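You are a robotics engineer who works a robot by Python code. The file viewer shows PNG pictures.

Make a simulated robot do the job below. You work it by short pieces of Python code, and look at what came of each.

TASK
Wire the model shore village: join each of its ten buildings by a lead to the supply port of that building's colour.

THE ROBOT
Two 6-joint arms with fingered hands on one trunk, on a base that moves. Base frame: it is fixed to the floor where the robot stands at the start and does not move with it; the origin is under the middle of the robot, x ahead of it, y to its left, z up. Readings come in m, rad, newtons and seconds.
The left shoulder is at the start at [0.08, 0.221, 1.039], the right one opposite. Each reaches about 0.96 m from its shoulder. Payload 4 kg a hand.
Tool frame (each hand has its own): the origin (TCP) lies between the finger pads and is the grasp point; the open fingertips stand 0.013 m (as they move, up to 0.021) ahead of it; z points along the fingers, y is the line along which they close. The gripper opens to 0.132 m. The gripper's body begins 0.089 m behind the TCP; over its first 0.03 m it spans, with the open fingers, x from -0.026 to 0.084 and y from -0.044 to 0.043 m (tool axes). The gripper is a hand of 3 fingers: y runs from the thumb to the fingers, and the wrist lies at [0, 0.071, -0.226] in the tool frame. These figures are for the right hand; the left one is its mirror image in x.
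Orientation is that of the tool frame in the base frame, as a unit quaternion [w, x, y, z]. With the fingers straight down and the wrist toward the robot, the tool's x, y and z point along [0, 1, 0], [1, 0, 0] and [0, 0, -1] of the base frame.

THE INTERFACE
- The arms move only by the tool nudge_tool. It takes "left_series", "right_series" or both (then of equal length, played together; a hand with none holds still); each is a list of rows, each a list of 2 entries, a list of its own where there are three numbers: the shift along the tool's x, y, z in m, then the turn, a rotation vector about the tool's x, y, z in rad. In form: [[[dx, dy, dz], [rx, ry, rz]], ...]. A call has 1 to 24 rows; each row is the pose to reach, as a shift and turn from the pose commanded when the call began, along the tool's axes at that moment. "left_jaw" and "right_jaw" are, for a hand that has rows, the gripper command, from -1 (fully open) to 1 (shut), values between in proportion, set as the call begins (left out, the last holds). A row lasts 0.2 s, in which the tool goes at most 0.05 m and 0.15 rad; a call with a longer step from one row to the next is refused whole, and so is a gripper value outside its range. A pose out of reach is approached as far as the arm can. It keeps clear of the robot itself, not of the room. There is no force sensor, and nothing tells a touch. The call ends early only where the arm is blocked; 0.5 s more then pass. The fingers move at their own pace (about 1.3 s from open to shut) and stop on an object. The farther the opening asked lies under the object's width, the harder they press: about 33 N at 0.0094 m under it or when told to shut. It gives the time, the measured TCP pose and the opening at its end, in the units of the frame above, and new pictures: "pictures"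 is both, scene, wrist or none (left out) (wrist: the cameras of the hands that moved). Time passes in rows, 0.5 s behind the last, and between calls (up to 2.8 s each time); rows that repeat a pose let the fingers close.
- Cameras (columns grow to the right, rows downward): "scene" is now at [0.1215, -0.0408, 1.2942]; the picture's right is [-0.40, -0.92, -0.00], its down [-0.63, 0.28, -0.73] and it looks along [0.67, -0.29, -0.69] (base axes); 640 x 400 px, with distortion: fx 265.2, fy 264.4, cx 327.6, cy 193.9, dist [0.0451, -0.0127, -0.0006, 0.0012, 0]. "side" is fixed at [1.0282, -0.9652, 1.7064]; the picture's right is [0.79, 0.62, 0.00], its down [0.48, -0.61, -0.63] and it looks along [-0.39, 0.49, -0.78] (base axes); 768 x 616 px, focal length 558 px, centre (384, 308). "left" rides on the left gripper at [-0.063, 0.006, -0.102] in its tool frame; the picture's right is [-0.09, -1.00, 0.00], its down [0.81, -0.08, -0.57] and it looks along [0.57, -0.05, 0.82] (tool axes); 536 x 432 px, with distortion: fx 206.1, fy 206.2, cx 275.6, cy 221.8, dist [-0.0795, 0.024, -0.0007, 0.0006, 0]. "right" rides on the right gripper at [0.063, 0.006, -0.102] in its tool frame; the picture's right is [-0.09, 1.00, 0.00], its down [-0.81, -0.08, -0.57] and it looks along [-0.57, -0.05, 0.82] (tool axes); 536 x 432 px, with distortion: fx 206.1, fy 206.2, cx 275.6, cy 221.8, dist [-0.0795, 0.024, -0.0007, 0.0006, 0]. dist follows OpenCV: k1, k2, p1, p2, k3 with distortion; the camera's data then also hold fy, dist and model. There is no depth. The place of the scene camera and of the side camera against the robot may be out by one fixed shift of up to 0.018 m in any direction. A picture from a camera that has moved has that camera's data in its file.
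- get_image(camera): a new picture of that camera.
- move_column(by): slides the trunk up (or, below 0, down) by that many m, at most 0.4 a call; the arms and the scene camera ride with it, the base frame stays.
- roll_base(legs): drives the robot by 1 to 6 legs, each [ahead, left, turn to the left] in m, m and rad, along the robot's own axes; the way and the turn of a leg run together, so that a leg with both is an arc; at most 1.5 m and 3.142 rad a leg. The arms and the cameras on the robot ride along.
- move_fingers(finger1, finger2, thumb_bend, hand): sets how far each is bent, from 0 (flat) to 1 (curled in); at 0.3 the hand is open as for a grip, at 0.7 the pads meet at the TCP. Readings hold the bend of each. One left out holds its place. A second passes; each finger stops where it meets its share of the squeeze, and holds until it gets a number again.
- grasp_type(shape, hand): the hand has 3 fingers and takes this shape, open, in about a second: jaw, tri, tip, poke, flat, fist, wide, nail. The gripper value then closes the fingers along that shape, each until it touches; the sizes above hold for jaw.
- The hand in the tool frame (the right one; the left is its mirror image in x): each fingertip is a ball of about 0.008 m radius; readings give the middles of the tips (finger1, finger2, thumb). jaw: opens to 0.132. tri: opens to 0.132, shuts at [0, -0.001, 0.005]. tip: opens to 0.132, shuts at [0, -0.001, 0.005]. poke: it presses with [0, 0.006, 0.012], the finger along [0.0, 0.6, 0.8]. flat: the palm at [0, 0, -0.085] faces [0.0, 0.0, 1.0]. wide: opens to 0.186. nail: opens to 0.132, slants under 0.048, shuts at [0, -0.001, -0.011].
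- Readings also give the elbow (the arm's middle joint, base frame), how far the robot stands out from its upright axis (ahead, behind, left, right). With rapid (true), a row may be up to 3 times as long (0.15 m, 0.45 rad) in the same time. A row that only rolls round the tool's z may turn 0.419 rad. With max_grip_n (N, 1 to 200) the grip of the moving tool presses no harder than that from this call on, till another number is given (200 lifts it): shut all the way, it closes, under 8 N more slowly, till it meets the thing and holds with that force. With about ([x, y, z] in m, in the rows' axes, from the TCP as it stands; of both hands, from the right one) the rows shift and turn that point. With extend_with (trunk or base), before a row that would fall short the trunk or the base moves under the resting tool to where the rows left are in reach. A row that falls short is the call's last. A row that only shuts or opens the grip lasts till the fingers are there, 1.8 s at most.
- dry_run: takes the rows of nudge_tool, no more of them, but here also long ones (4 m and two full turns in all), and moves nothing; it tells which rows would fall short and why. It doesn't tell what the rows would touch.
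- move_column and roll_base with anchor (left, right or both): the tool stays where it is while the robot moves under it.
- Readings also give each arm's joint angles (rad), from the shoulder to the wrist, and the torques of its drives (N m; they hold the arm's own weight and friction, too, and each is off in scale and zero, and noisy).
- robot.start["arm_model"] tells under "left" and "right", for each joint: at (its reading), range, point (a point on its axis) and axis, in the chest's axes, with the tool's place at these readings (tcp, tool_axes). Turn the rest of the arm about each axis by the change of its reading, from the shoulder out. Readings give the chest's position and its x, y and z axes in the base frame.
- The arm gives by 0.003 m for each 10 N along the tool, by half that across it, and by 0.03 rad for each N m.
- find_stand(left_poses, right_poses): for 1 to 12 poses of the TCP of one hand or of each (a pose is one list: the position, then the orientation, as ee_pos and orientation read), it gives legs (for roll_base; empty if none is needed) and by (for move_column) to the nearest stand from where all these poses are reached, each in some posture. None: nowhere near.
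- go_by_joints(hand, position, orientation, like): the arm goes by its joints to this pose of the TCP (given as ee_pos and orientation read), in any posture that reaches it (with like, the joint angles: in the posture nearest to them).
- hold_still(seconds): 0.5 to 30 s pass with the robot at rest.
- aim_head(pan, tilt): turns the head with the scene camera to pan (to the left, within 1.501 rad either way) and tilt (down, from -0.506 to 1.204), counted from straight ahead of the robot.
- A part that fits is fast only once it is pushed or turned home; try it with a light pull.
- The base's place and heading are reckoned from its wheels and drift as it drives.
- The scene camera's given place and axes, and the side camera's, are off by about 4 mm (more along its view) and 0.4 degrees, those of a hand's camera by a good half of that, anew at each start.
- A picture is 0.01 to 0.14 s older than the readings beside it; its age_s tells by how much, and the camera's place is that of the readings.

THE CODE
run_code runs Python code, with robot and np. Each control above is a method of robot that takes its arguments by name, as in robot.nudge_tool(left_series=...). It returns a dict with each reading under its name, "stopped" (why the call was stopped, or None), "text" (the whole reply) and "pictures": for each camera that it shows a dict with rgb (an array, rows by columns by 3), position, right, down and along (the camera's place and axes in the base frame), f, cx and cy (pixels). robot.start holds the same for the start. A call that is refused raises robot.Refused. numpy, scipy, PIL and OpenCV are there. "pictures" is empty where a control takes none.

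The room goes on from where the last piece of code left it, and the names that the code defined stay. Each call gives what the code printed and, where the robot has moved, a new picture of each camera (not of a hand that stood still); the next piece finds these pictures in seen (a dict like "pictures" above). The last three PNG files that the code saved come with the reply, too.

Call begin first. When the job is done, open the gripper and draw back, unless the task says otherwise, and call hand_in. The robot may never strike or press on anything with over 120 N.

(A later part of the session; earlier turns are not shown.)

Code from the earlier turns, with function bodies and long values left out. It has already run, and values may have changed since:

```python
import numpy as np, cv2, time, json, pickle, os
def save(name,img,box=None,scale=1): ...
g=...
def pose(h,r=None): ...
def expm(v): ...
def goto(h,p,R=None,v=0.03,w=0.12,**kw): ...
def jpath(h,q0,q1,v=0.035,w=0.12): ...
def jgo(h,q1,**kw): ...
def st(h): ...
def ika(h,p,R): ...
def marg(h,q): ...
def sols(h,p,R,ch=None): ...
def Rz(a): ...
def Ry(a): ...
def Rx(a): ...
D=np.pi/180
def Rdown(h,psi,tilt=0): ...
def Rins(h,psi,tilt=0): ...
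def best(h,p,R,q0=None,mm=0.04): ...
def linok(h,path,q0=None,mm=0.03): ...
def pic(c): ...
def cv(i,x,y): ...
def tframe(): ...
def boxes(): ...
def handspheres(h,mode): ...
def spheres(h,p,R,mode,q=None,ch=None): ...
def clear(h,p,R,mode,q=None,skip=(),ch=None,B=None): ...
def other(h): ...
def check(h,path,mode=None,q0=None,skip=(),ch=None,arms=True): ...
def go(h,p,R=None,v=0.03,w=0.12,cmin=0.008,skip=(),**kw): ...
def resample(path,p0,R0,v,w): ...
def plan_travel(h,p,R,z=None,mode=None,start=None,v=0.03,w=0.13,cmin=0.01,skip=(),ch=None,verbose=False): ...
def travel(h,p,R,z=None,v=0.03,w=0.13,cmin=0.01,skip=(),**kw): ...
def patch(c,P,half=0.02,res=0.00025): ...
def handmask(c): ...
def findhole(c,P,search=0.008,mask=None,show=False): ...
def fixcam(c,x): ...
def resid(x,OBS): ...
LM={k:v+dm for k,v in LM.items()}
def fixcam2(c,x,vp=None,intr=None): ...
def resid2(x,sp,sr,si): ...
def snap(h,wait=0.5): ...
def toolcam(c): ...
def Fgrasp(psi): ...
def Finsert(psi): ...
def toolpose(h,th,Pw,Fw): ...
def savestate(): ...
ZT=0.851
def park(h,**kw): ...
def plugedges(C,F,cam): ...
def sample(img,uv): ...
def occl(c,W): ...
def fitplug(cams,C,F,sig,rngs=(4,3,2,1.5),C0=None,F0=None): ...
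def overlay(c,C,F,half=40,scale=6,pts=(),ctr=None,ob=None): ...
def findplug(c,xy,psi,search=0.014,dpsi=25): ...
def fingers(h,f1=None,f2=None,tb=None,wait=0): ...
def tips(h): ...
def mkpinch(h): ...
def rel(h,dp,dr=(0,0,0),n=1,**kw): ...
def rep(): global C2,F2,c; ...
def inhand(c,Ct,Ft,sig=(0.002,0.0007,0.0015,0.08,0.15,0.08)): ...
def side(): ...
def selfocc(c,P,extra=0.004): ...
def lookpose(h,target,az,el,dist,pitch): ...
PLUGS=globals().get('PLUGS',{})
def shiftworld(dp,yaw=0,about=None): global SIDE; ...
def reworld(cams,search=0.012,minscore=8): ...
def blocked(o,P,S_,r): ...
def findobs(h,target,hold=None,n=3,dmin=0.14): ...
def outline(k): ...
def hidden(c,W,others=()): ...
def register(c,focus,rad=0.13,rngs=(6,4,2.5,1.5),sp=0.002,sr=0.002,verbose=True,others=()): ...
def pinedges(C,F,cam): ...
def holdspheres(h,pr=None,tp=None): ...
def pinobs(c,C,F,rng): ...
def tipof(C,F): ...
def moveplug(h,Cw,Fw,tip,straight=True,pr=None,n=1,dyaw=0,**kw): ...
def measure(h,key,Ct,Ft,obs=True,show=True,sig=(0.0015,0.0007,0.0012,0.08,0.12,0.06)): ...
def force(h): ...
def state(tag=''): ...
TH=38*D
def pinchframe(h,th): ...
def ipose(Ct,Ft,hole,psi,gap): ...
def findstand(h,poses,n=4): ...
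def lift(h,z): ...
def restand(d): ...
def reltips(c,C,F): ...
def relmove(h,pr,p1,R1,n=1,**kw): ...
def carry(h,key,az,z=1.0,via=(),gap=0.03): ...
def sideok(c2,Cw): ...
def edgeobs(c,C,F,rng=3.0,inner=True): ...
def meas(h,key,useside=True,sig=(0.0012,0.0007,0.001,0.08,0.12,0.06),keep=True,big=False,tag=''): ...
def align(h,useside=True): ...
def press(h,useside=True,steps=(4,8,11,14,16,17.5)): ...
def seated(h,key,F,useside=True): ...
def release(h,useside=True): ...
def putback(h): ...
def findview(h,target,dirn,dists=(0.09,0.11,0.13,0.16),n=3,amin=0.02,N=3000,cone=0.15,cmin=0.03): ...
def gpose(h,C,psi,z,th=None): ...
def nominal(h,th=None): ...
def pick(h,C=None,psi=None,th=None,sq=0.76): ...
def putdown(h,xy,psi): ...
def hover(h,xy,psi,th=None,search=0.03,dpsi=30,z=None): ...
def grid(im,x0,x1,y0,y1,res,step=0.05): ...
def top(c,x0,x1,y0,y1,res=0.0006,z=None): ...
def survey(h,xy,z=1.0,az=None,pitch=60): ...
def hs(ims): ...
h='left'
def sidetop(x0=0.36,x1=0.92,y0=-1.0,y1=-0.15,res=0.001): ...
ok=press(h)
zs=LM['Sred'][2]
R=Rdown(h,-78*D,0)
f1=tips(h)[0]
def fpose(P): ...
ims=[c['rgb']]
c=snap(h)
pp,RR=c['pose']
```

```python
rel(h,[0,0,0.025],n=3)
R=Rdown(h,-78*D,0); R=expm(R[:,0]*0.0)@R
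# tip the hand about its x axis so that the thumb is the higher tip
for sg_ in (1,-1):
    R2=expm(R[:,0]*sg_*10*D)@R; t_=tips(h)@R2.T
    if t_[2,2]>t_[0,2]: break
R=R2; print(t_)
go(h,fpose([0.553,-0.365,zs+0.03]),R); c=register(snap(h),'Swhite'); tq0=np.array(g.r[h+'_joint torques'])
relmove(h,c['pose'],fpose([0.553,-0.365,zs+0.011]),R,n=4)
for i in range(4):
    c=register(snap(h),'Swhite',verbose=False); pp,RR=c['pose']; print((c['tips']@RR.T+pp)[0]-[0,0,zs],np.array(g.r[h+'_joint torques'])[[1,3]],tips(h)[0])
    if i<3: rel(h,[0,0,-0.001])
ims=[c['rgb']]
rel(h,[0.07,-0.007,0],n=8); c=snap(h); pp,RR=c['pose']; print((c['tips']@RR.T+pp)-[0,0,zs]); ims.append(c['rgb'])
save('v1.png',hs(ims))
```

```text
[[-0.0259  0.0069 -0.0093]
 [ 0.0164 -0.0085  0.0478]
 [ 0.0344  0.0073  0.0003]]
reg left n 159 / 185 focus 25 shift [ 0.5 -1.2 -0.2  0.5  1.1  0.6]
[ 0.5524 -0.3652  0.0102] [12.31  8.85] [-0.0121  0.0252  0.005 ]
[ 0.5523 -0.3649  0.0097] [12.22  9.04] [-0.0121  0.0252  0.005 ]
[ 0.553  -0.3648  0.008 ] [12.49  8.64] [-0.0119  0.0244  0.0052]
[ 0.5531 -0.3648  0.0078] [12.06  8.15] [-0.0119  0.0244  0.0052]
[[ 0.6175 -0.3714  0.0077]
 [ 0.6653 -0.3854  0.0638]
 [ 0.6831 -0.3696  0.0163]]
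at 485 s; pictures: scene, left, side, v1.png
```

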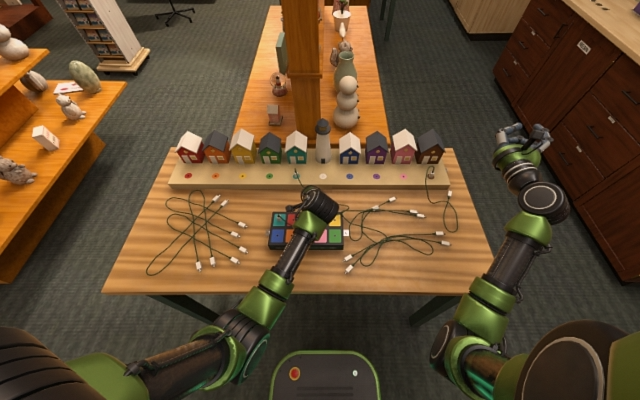

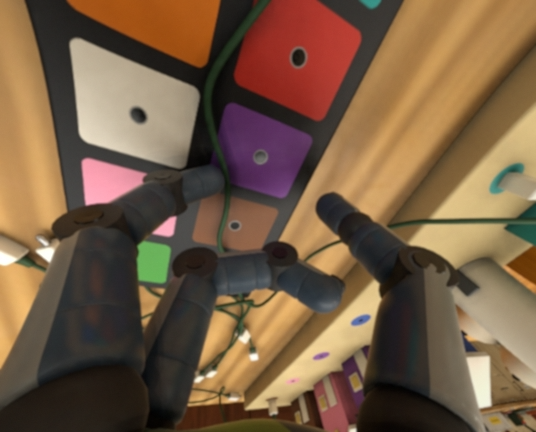

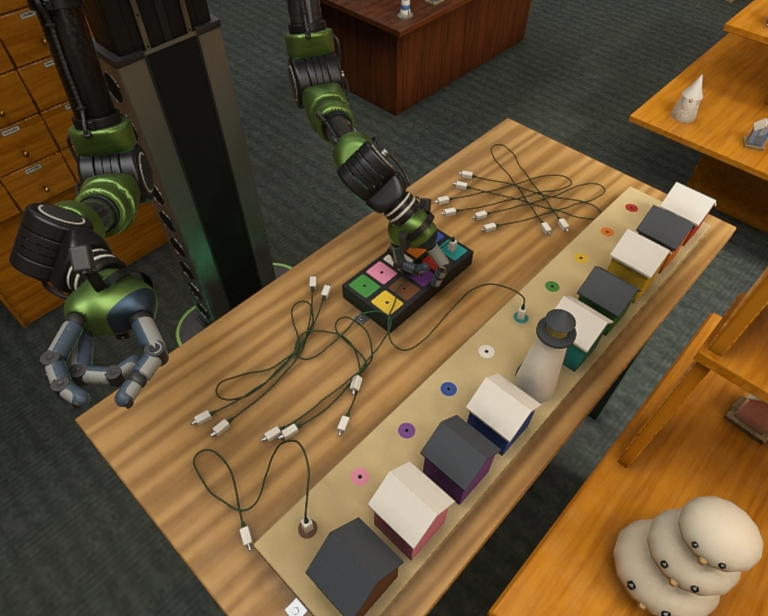

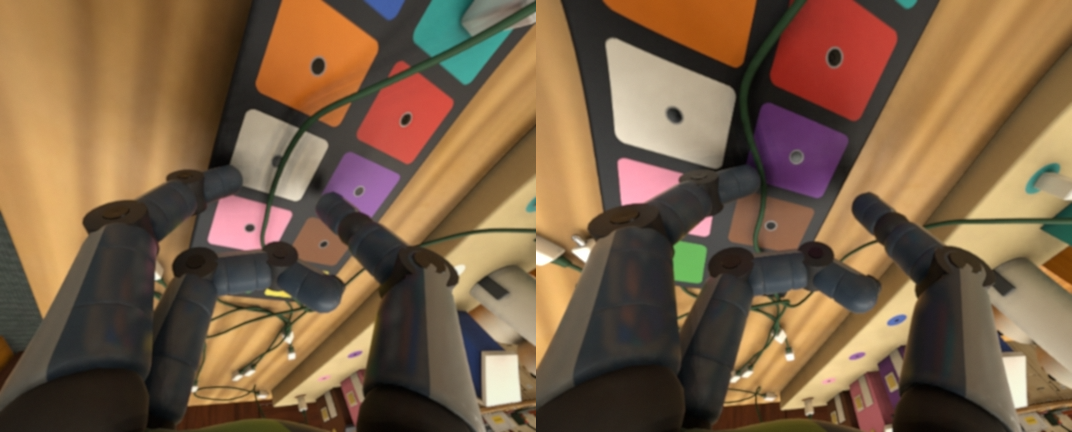

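```python
rel(h,[0.05,-0.005,0.0005],n=6); rel(h,[0.045,-0.004,-0.008],n=5); rel(h,[-0.012,0,0.012],n=2); rel(h,[-0.02,0,0.09],n=5)
c=survey(h,(0.58,-0.52),1.02,pitch=55)
save('v1.png',top(side(),0.42,0.84,-0.95,-0.20,0.0006))
```

```text
at 499 s; pictures: scene, left, side, v1.png
```

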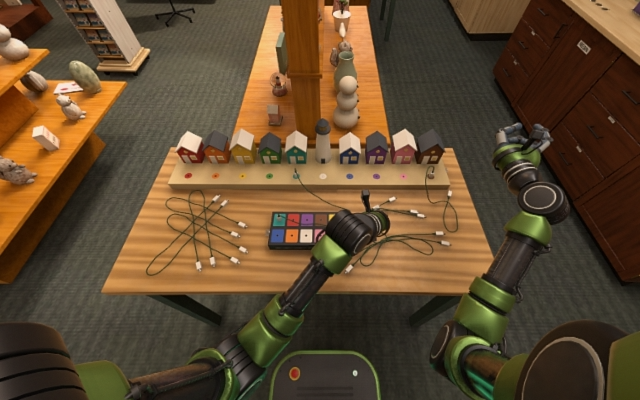

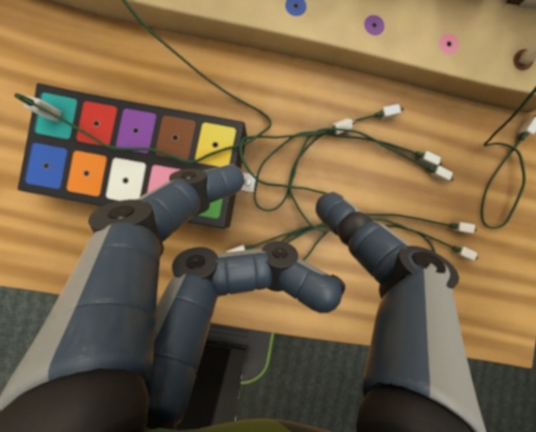

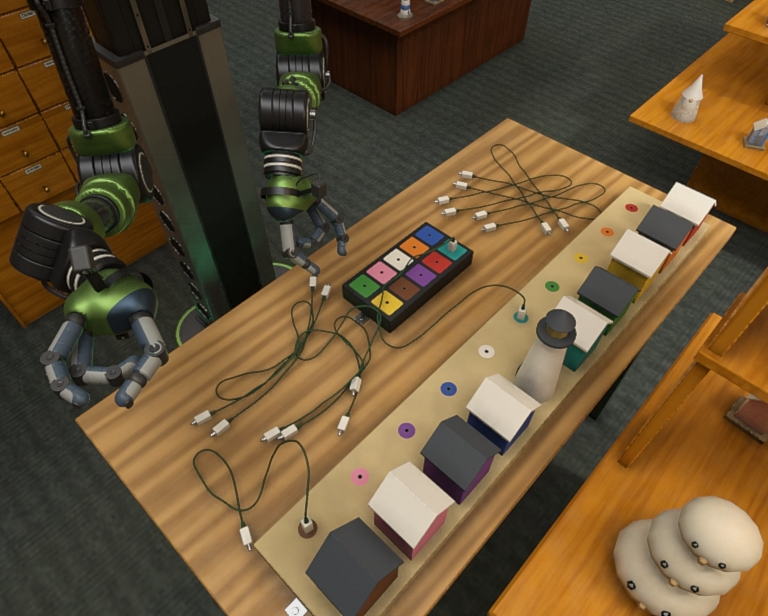

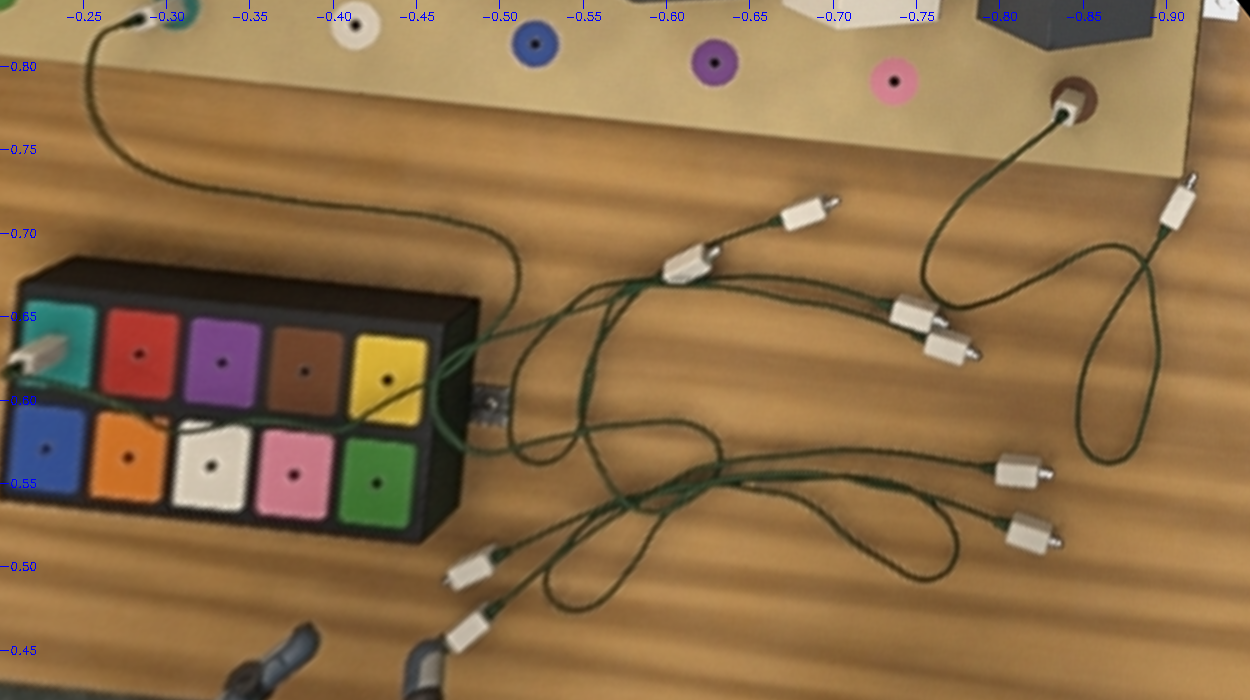

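```python
park('left'); h='right'
travel(h,[0.615,-0.63,0.90],Rins(h,-15*D,58*D)); v1=snap(h)
travel(h,[0.60,-0.73,0.90],Rins(h,-25*D,58*D)); v2=snap(h)
save('v1.png',hs([top(v1,0.58,0.75,-0.72,-0.50,0.00027,ZT+0.005),top(v2,0.58,0.75,-0.82,-0.62,0.00027,ZT+0.005)]))
```

```text
at 512 s; pictures: scene, right, left, side, v1.png
```

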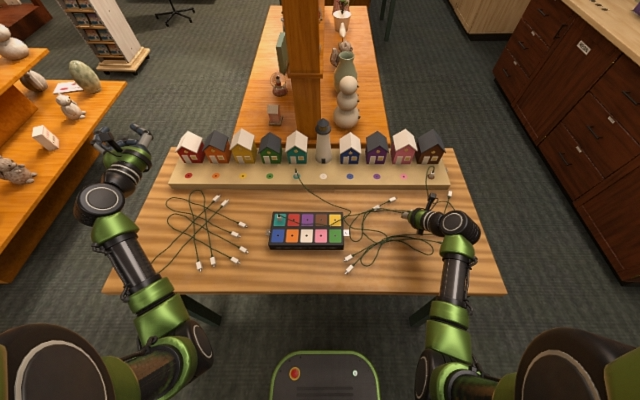

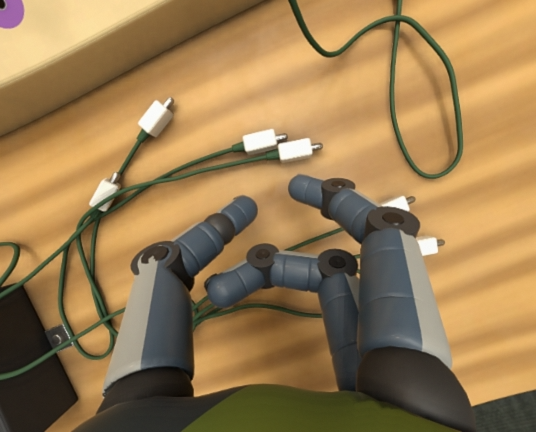

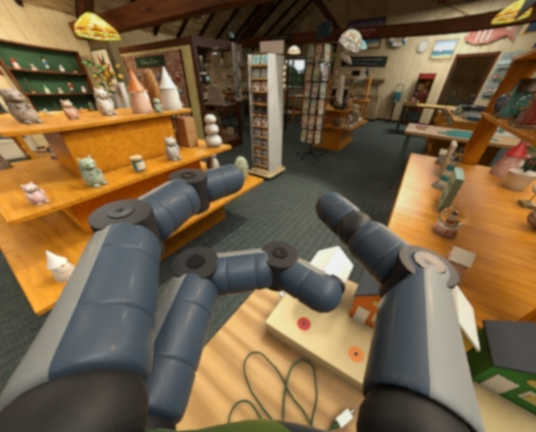

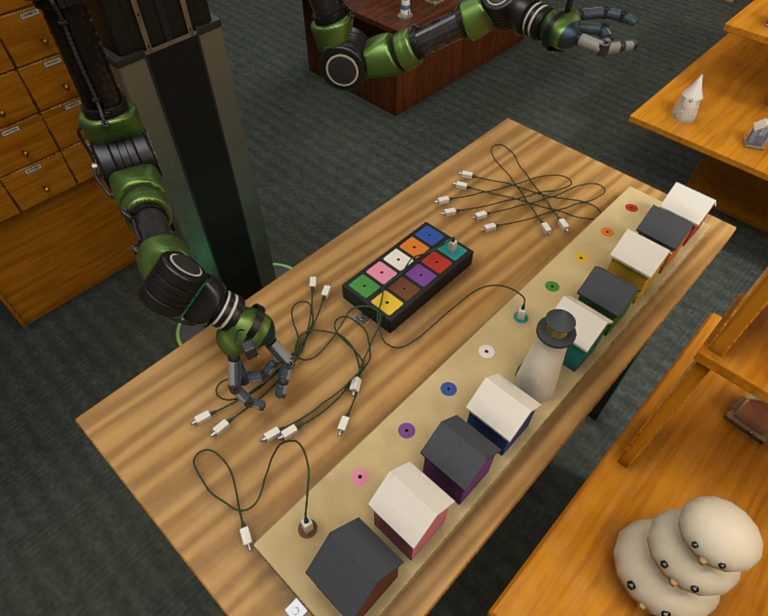

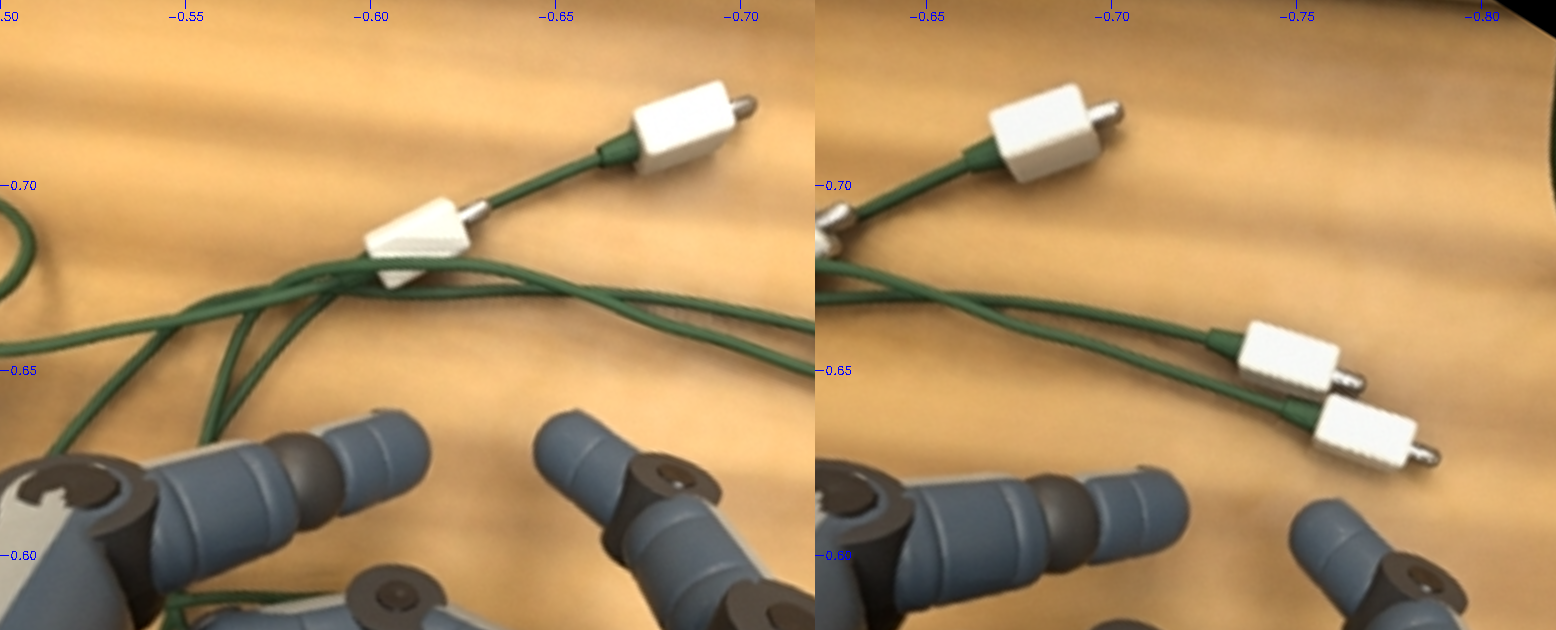

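```python
for k,vv,xy,ps in (('C2',v1,(0.715,-0.683),-68),('E2',v2,(0.635,-0.768),-105),('E1',v2,(0.654,-0.748),-108)):
    C,psi,F,info=findplug(vv,xy,ps*D,0.008,15); PLUGS[k]=(C,psi); print(k,C,psi/D,info['rms'],info['score'])
lib19 = r'''
def needs(h,plug,key,az):
    Ct,Ft=nominal(h); C,psi=PLUGS[plug]
    return [gpose(h,C,psi,0.0107),gpose(h,C,psi,0.12),ipose(Ct,Ft,LM[key],az*D,-0.01),ipose(Ct,Ft,LM[key],az*D,0.1)]
def leave(h,side_=0.06,up=0.08):
    sb=1 if h=='right' else -1; rt=np.array([np.sin(g.az),-np.cos(g.az),0])*sb; p,R=pose(h)
    go(h,p+rt*side_+[0,0,0.01],v=0.015,cmin=0.003); go(h,pose(h)[0]+[-0.02,0,up],v=0.02,cmin=0.003)
'''
open('/workdir/lib19.py','w').write(lib19); exec(lib19)
for az in (-30,-10,10):
    print(az,findstand('left',needs('left','C2','Hpurple',az)+needs('left','E2','Hpink',az),3))
```

```text
C2 [ 0.7144 -0.6828  0.857 ] -70.74700410754762 0.9987611886765327 172.26426696777344
E2 [ 0.6326 -0.7675  0.857 ] -108.53901384581441 0.7885285424496739 172.2651824951172
E1 [ 0.6516 -0.7478  0.857 ] -106.58325648482126 0.6823061131730541 165.3363800048828
-30 [(-0.241, 0.36, array([ 0.029, -0.189,  0.   ]), 1.459), (-0.234, 0.49, array([ 0.028, -0.239, -0.   ]), 1.459), (-0.226, 0.56, array([ 0.028, -0.289, -0.   ]), 1.459)]
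-10 [(-0.241, 0.49, array([ 0.029, -0.189,  0.   ]), 1.459), (-0.234, 0.44, array([-0.002, -0.239, -0.   ]), 1.459), (-0.234, 0.36, array([-0.012, -0.239, -0.   ]), 1.459)]
10 [(-0.219, 0.41, array([-0.003, -0.339, -0.   ]), 1.459), (-0.219, 0.4, array([-0.013, -0.339, -0.   ]), 1.459), (-0.219, 0.44, array([ 0.027, -0.339, -0.   ]), 1.459)]
at 512 s; pictures: none, as the robot has not moved
```

```python
lift('right',1.0); park('right'); restand([0.02,-0.24,0])
h='left'; c=survey(h,(0.70,-0.60),1.0,az=-20,pitch=45); reworld([c],0.014); reworld([c],0.004)
C,psi=hover(h,*PLUGS['C2'],search=0.012,dpsi=10); pick(h,sq=0.74)
```

```text
stand [-0.7498 -0.2987  1.4596]
reworld 4 [ 0.5 -1.  -1.2] res mm 0.3 0.2
reworld 4 [-0.  -0.  -0.7] res mm 0.3 0.1
plug [ 0.7138 -0.6829  0.857 ] -69.7 rms 1.07 score 136
tips [[0.5, 19.7, -4.2], [-5.9, -16.3, -3.9]] err -0.9 -0.6 -0.9
closed tips [[-7.8, 4.0, -4.6], [-4.0, -21.2, -4.1]] [-0.8  0.  -2.7]
held: gap 25.5 dev [-0.8 -0.6  0.3] [-0.1 -0.   1.4] rms 0.34 tips [[-6.5, 11.9, -4.9], [-4.0, -13.4, -4.3]] [[-0.0124, 0.0051, 0.0021], [0.0001, -0.0167, 0.0062]]
at 540 s; pictures: scene, right, left, side, p.png
```

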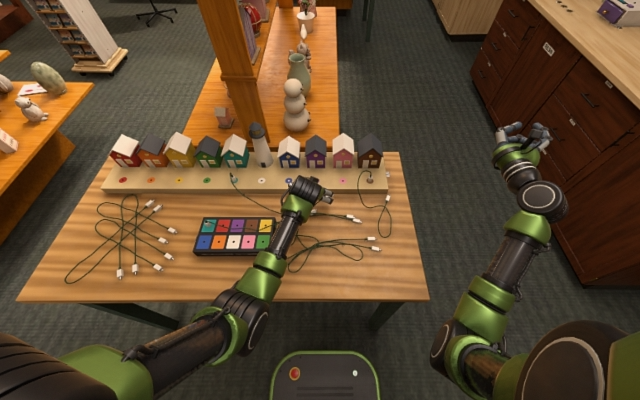

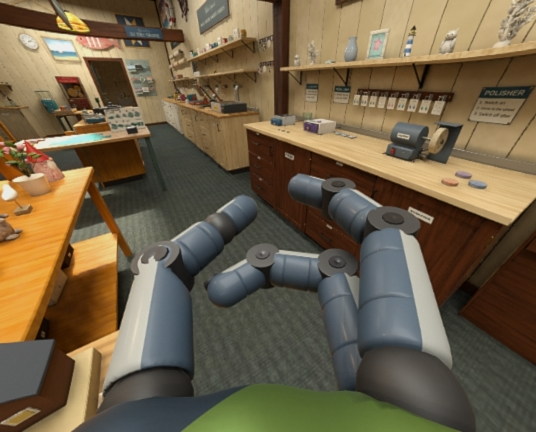

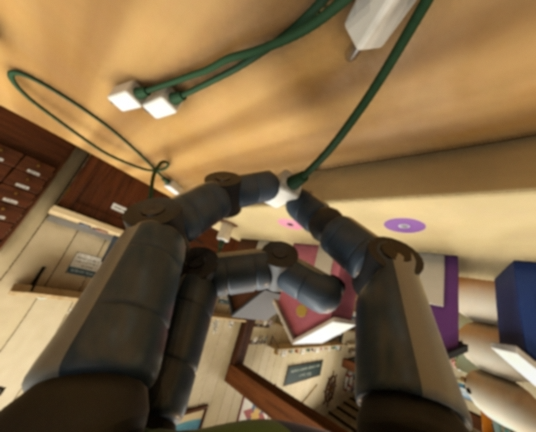

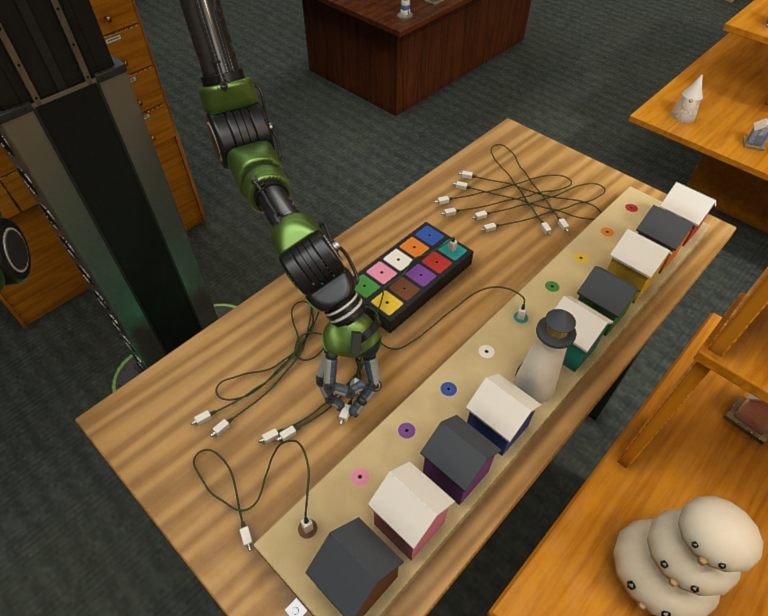

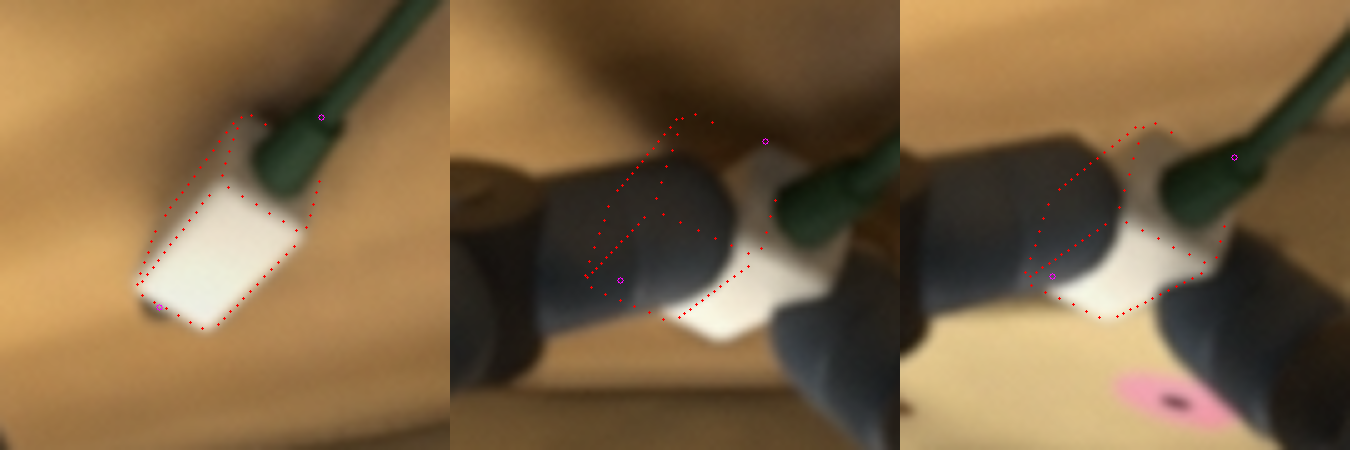

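```python
carry(h,'Hpurple',-20*D,z=0.965); align(h)
```

```text
reg 63 [ 0.1 -0.1  0.9] own [ 3.   0.1 31.6] [ 4.  -0.6] rms 0.82 d [-0.3 -0.1  0.1] [ 3. -4.  1.] tq [18.1  9.6]
 reg 73 [0.9 0.3 0.9] own [-1.2  1.2 11.3] [-0.1 -0.9] | +side(30) [-1.6  1.2 10.7] [-1.3 -0.4] rms 0.77 d [ 0.5 -0.3  0.1] [ 1.  1. -1.] tq [19.   9.4]
 reg 71 [ 1.  -0.1  1. ] own [ 0.2 -1.3  4. ] [-1.1 -0.2] | +side(30) [-0.1 -1.3  4. ] [-1.9 -0.8] rms 0.83 d [-0.  -0.  -0.2] [ 2.  0. -1.] tq [18.6  8.9]
 reg 74 [ 0.1 -0.4  1. ] own [ 0.1 -0.6  3.2] [ 0.5 -0.8] | +side(30) [0.4 0.3 2.9] [0.2 0.2] rms 0.70 d [-0.   0.1  0. ] [-1. -0.  0.] tq [18.3  9.1]
at 555 s; pictures: scene, left, side, m.png
```

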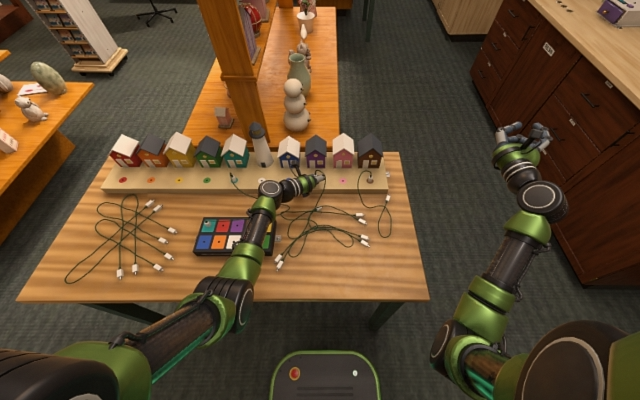

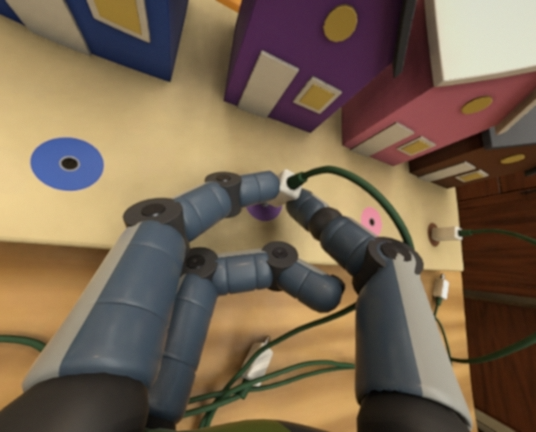

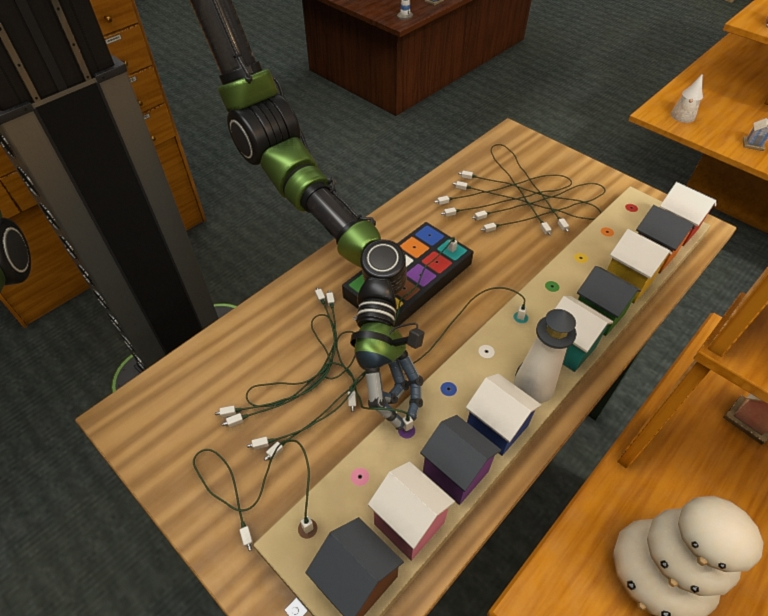

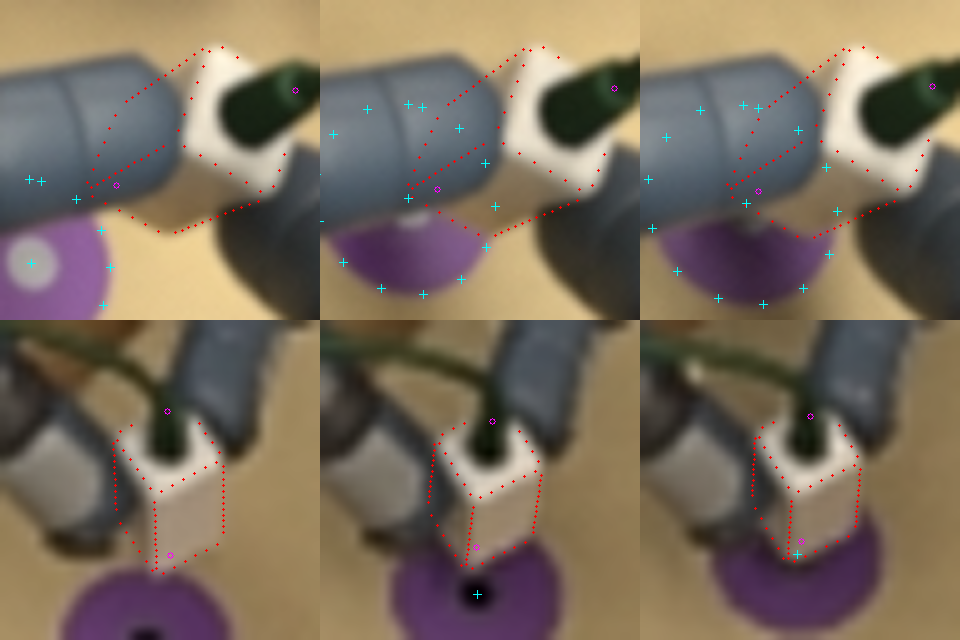

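```python
ok=press(h); print(ok); os.remove('m.png')
if ok:
    release(h); leave(h); park(h)
    h='right'; travel(h,[0.60,-0.65,0.92],Rins(h,0*D,58*D)); v1=snap(h)
    save('v1.png',top(v1,0.50,0.78,-0.85,-0.46,0.00035,ZT+0.005))
```

```text
4.0 reg 64 [-0.9 -0.7  1.1] own [ 0.2 -0.3 -3.5] [1.8 0.1] | +side(30) [ 0.  -0.1 -3. ] [ 1.7 -0.3] rms 0.62 d [-0.8 -0.2 -0.6] [ 2. -1.  0.] tq [18.   7.8]
      hand sank -3.9
 8.0 reg 67 [-0.2  0.2  0.7] own [ 0.6 -0.2 -5.3] [2.9 1. ] | +side(32) [ 0.2 -0.3 -4.6] [ 2.1 -0.7] rms 0.75 d [-1.5 -0.5 -0.4] [ 2. -2.  0.] tq [16.1  7.1]
      hand sank -6.2
11.0 reg 63 [-0.3  0.6  1.1] own [ 0.1 -1.7 -6.1] [ 0.9 -1.9] | +side(30) [ 0.1 -0.2 -5. ] [ 1.5 -0.7] rms 0.77 d [-1.4 -0.1 -0.6] [ 3. -1. -0.] tq [14.6  5.4]
      hand sank -6.5
14.0 reg 63 [0.7 0.  1.3] own [ 0.5 -1.5 -8. ] [ 0.8 -0.6] | +side(29) [ 0.3 -0.4 -6.4] [ 1.8 -0.4] rms 0.76 d [-2.3  0.2 -0.8] [ 0. -1.  0.] tq [13.8  5.2]
      hand sank -8.8
16.0 reg 49 [0.2 0.1 0.7] own [  0.9  -1.2 -10.8] [0.7 1.8] | +side(32) [ 0.3  0.1 -7.5] [1.7 0.8] rms 0.79 d [-4.8 -0.8 -0.6] [ 3. -1.  1.] tq [15.6  6. ]
      hand sank -12.4
17.5 reg 51 [-0.1  0.3  0.4] own [  1.   -1.1 -10.9] [1.3 1.9] | +side(32) [ 0.4  0.1 -7.7] [2.3 0.7] rms 0.92 d [-4.8 -0.8 -0.5] [ 3. -1.  1.] tq [14.   4.8]
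      hand sank -12.6
False
at 564 s; pictures: scene, left, side
```

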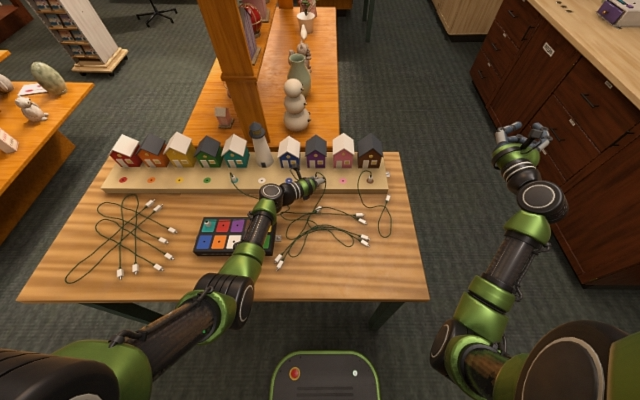

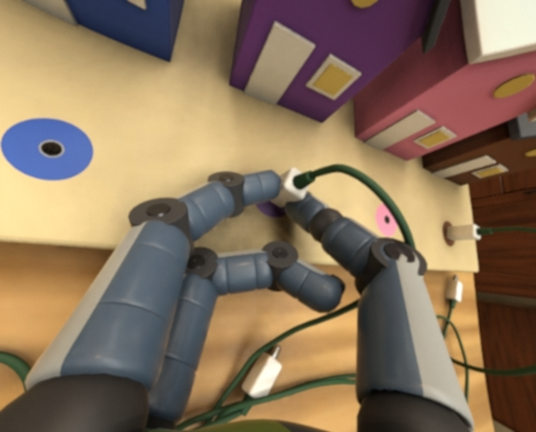

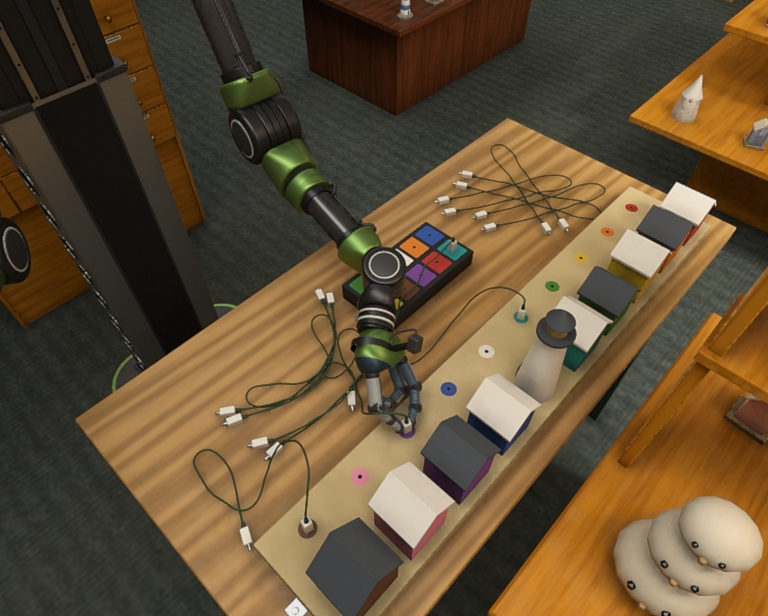

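```python
im=g.im; print(tips(h))
release(h); save('m.png',im)
```

```text
[[-0.0117  0.0037  0.0028]
 [ 0.0117 -0.0224 -0.0446]
 [-0.0007 -0.0153  0.0033]]
seated Hpurple tip [ 0.6  0.5 -7.4] lean [ 2.6 -1.2] rms 0.82 reg 100
at 568 s; pictures: scene, left, side, s.png, m.png
```

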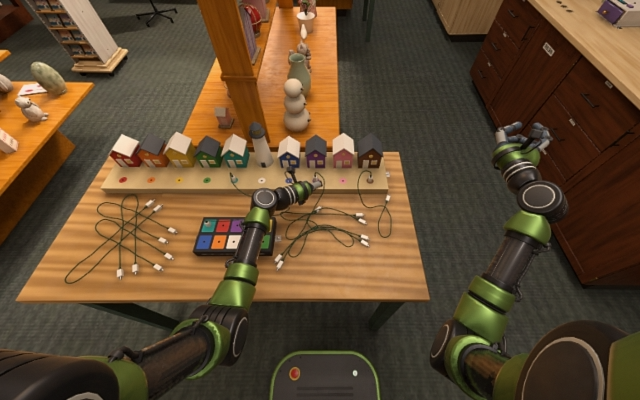

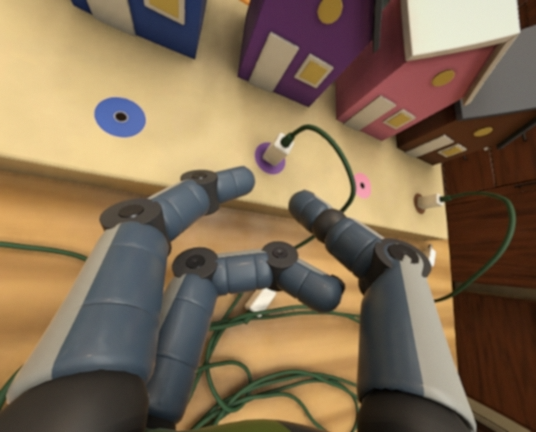

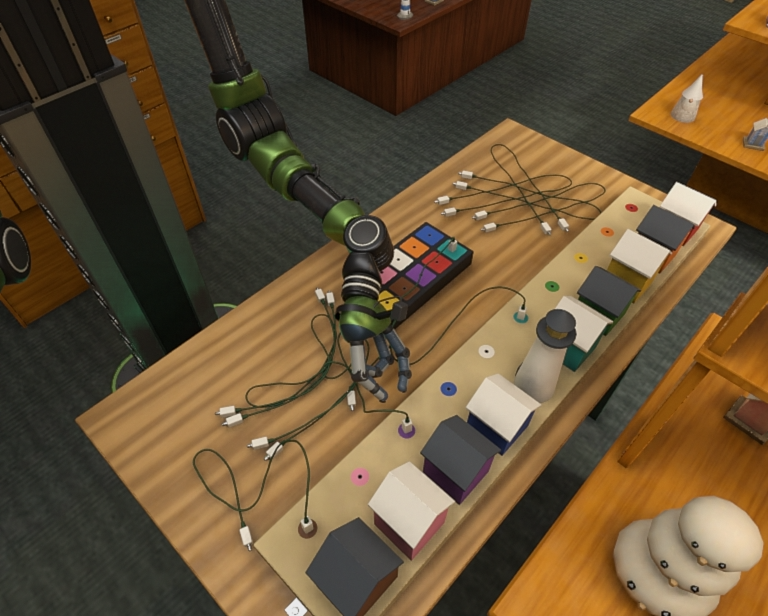

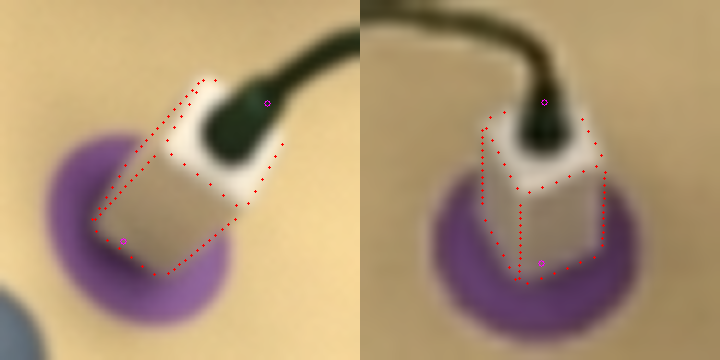

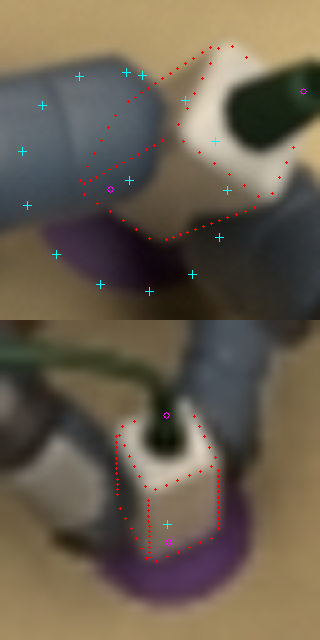

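```python
lib20 = r'''
def regrip(h,key,Cw,Fw,s=0.008,sq=(0.735,0.71),th=None,yaw=None):
    az=np.arctan2(Fw[1,2],Fw[0,2]) if yaw is None else yaw; F=Finsert(az); P=Cw-Fw[:,0]*s; pt,Fp=pinchframe(h,th or TH)
    p,R=toolpose(h,th or TH,P,F); fingers(h,0.63,None,0.64); back=-F[:,2]
    go(h,p+back*0.022+[0,0,0.01],R,cmin=0.002,skip=(key,)); c2=register(snap(h),key,verbose=False)
    relmove(h,c2['pose'],p,R,n=4); c2=register(snap(h),key,verbose=False); t=reltips(c2,Cw,Fw); print('regrip tips',(t*1000).round(1).tolist())
    e=np.array([t[:,0].mean()+s,t[:,1].mean(),t[:,2].mean()])
    if np.abs(e).max()>0.001: rel(h,-Fw@e)
    fingers(h,sq[0],None,sq[1],wait=0.5); c2=register(snap(h),key,verbose=False); pp,RR=c2['pose']
    g.Ct,g.Ft=RR.T@(Cw-pp),RR.T@Fw; g.key=key; g.az=az; tp=tips(h); print('gap %.1f'%(1000*np.linalg.norm(tp[0]-tp[2])),tp[[0,2]].tolist())
def push(h,steps=(4,7,9,11),useside=True):
    key=g.key; m=meas(h,key,useside,sig=(0.002,0.001,0.0012,0.08,0.15,0.1),tag='start'); z0=m['pr'][0][2]; done=0; ims=[g.im]
    for dep in steps:
        rel(h,[0,0,-(dep-done)/1000],n=2); done=dep
        m=meas(h,key,useside,sig=(0.002,0.001,0.0012,0.08,0.15,0.1),keep=False,tag='%4.1f'%dep); dz=(m['pr'][0][2]-z0)*1000; print('      hand sank %.1f'%dz)
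        if m['err'][2]<-0.009 and dep>=7: break
    g.pressed=done; g.dz=dz; ims.append(g.im); save('m.png',np.hstack(ims))
'''
open('/workdir/lib20.py','w').write(lib20); exec(lib20)
Cw,Fw=seated(h,'Hpurple',Finsert(g.az)); print(np.arctan2(Fw[1,2],Fw[0,2])/D)
regrip(h,'Hpurple',Cw,Fw); push(h); release(h)
```

```text
seated Hpurple tip [ 0.6  0.6 -7.5] lean [ 2.6 -1. ] rms 0.89 reg 100
-30.342178323988925
regrip tips [[-2.9, 20.8, -3.4], [-10.0, -18.0, -0.3]]
gap 24.7 [[-0.0117, 0.0145, 0.0057], [0.0002, -0.007, 0.0032]]
start reg 69 [-0.2 -1.2  0.3] own [ 0.3  0.5 -6.5] [ 2.2 -5.1] | +side(29) [ 0.3  0.3 -6.8] [ 1.8 -5.5] rms 0.76 d [-0.7  1.2 -0.7] [ 7. -2. -4.] tq [17.4  7.3]
 4.0 reg 66 [-0.5 -0.5  0.6] own [ 0.2  0.8 -5.4] [ 2.2 -5.7] | +side(29) [ 0.4  0.1 -6.9] [ 1.2 -6.1] rms 0.77 d [-0.7  0.1 -0.5] [ 2.  0. -1.] tq [13.3  4.1]
      hand sank -0.8
 7.0 reg 66 [-0.2 -0.6  1.1] own [ 0.3  0.7 -5.9] [ 2.  -5.2] | +side(29) [ 0.3  0.2 -6.9] [ 1.1 -5.6] rms 0.73 d [-1.1  0.  -0.4] [ 2.  1. -1.] tq [10.2  1.9]
      hand sank -1.2
 9.0 reg 59 [ 0.5 -0.7  0.7] own [  4.2  -0.4 -12.2] [  6.5 -13.7] | +side(25) [-1.6 -7.6 -9.1] [ -5.1 -28.1] rms 1.24 d [-1.6 -2.2  0.8] [ -3.  -8. -24.] tq [14.3  4.4]
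      hand sank -6.9
seated Hpurple tip [ 0.8  0.3 -9.6] lean [3.4 0.5] rms 0.83 reg 92
at 585 s; pictures: scene, left, side, m.png, s.png
```

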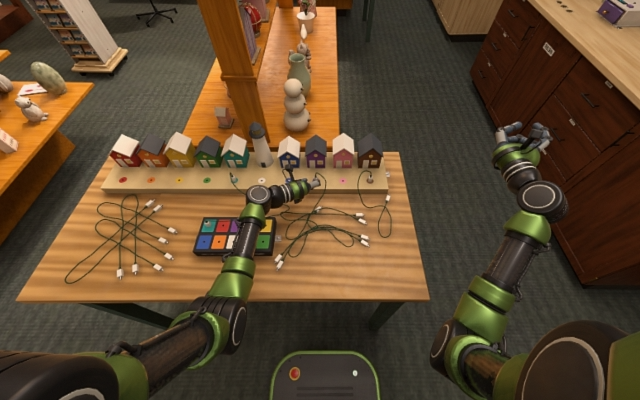

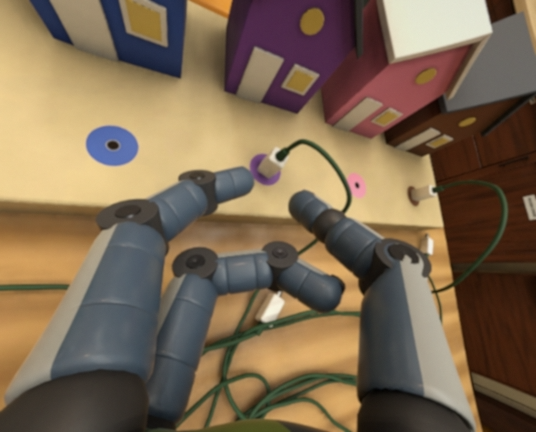

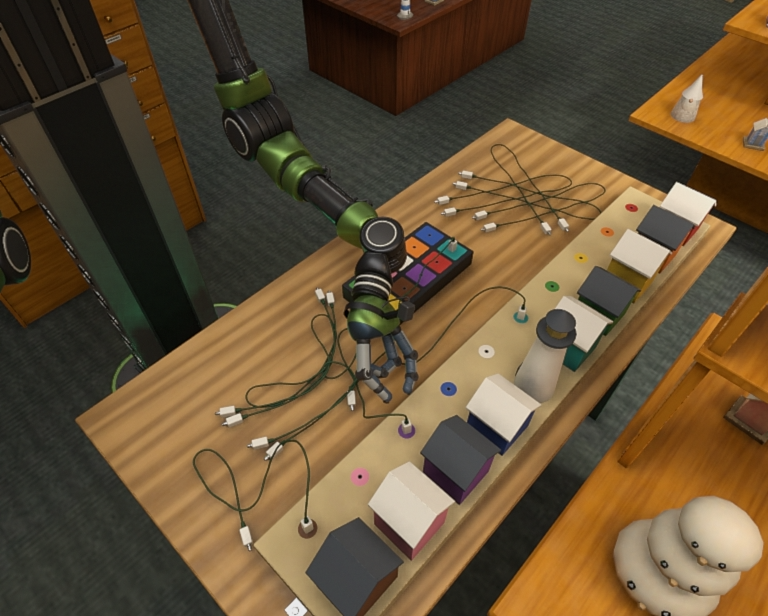

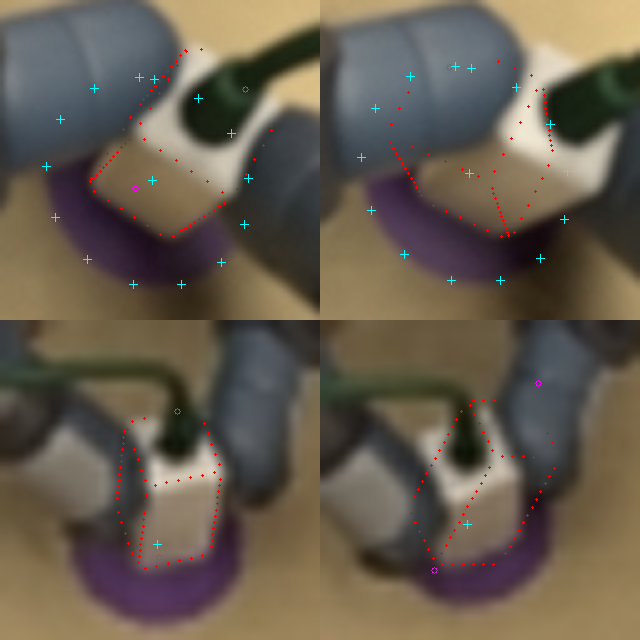

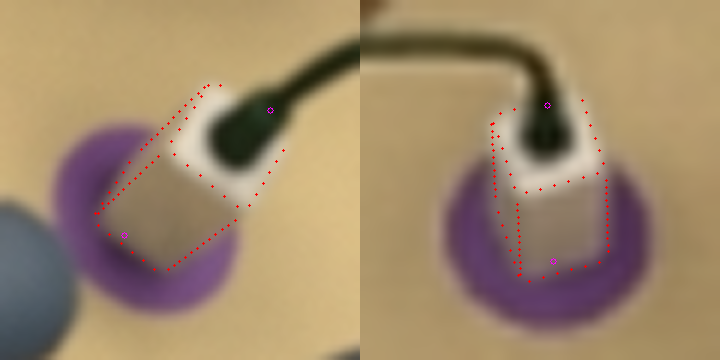

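```python
leave(h); park(h)
h='right'; v1=survey(h,(0.62,-0.66),0.94,pitch=58)
save('v1.png',top(v1,0.50,0.78,-0.85,-0.46,0.00035,ZT+0.005))
```

```text
at 598 s; pictures: scene, right, left, side, v1.png
```

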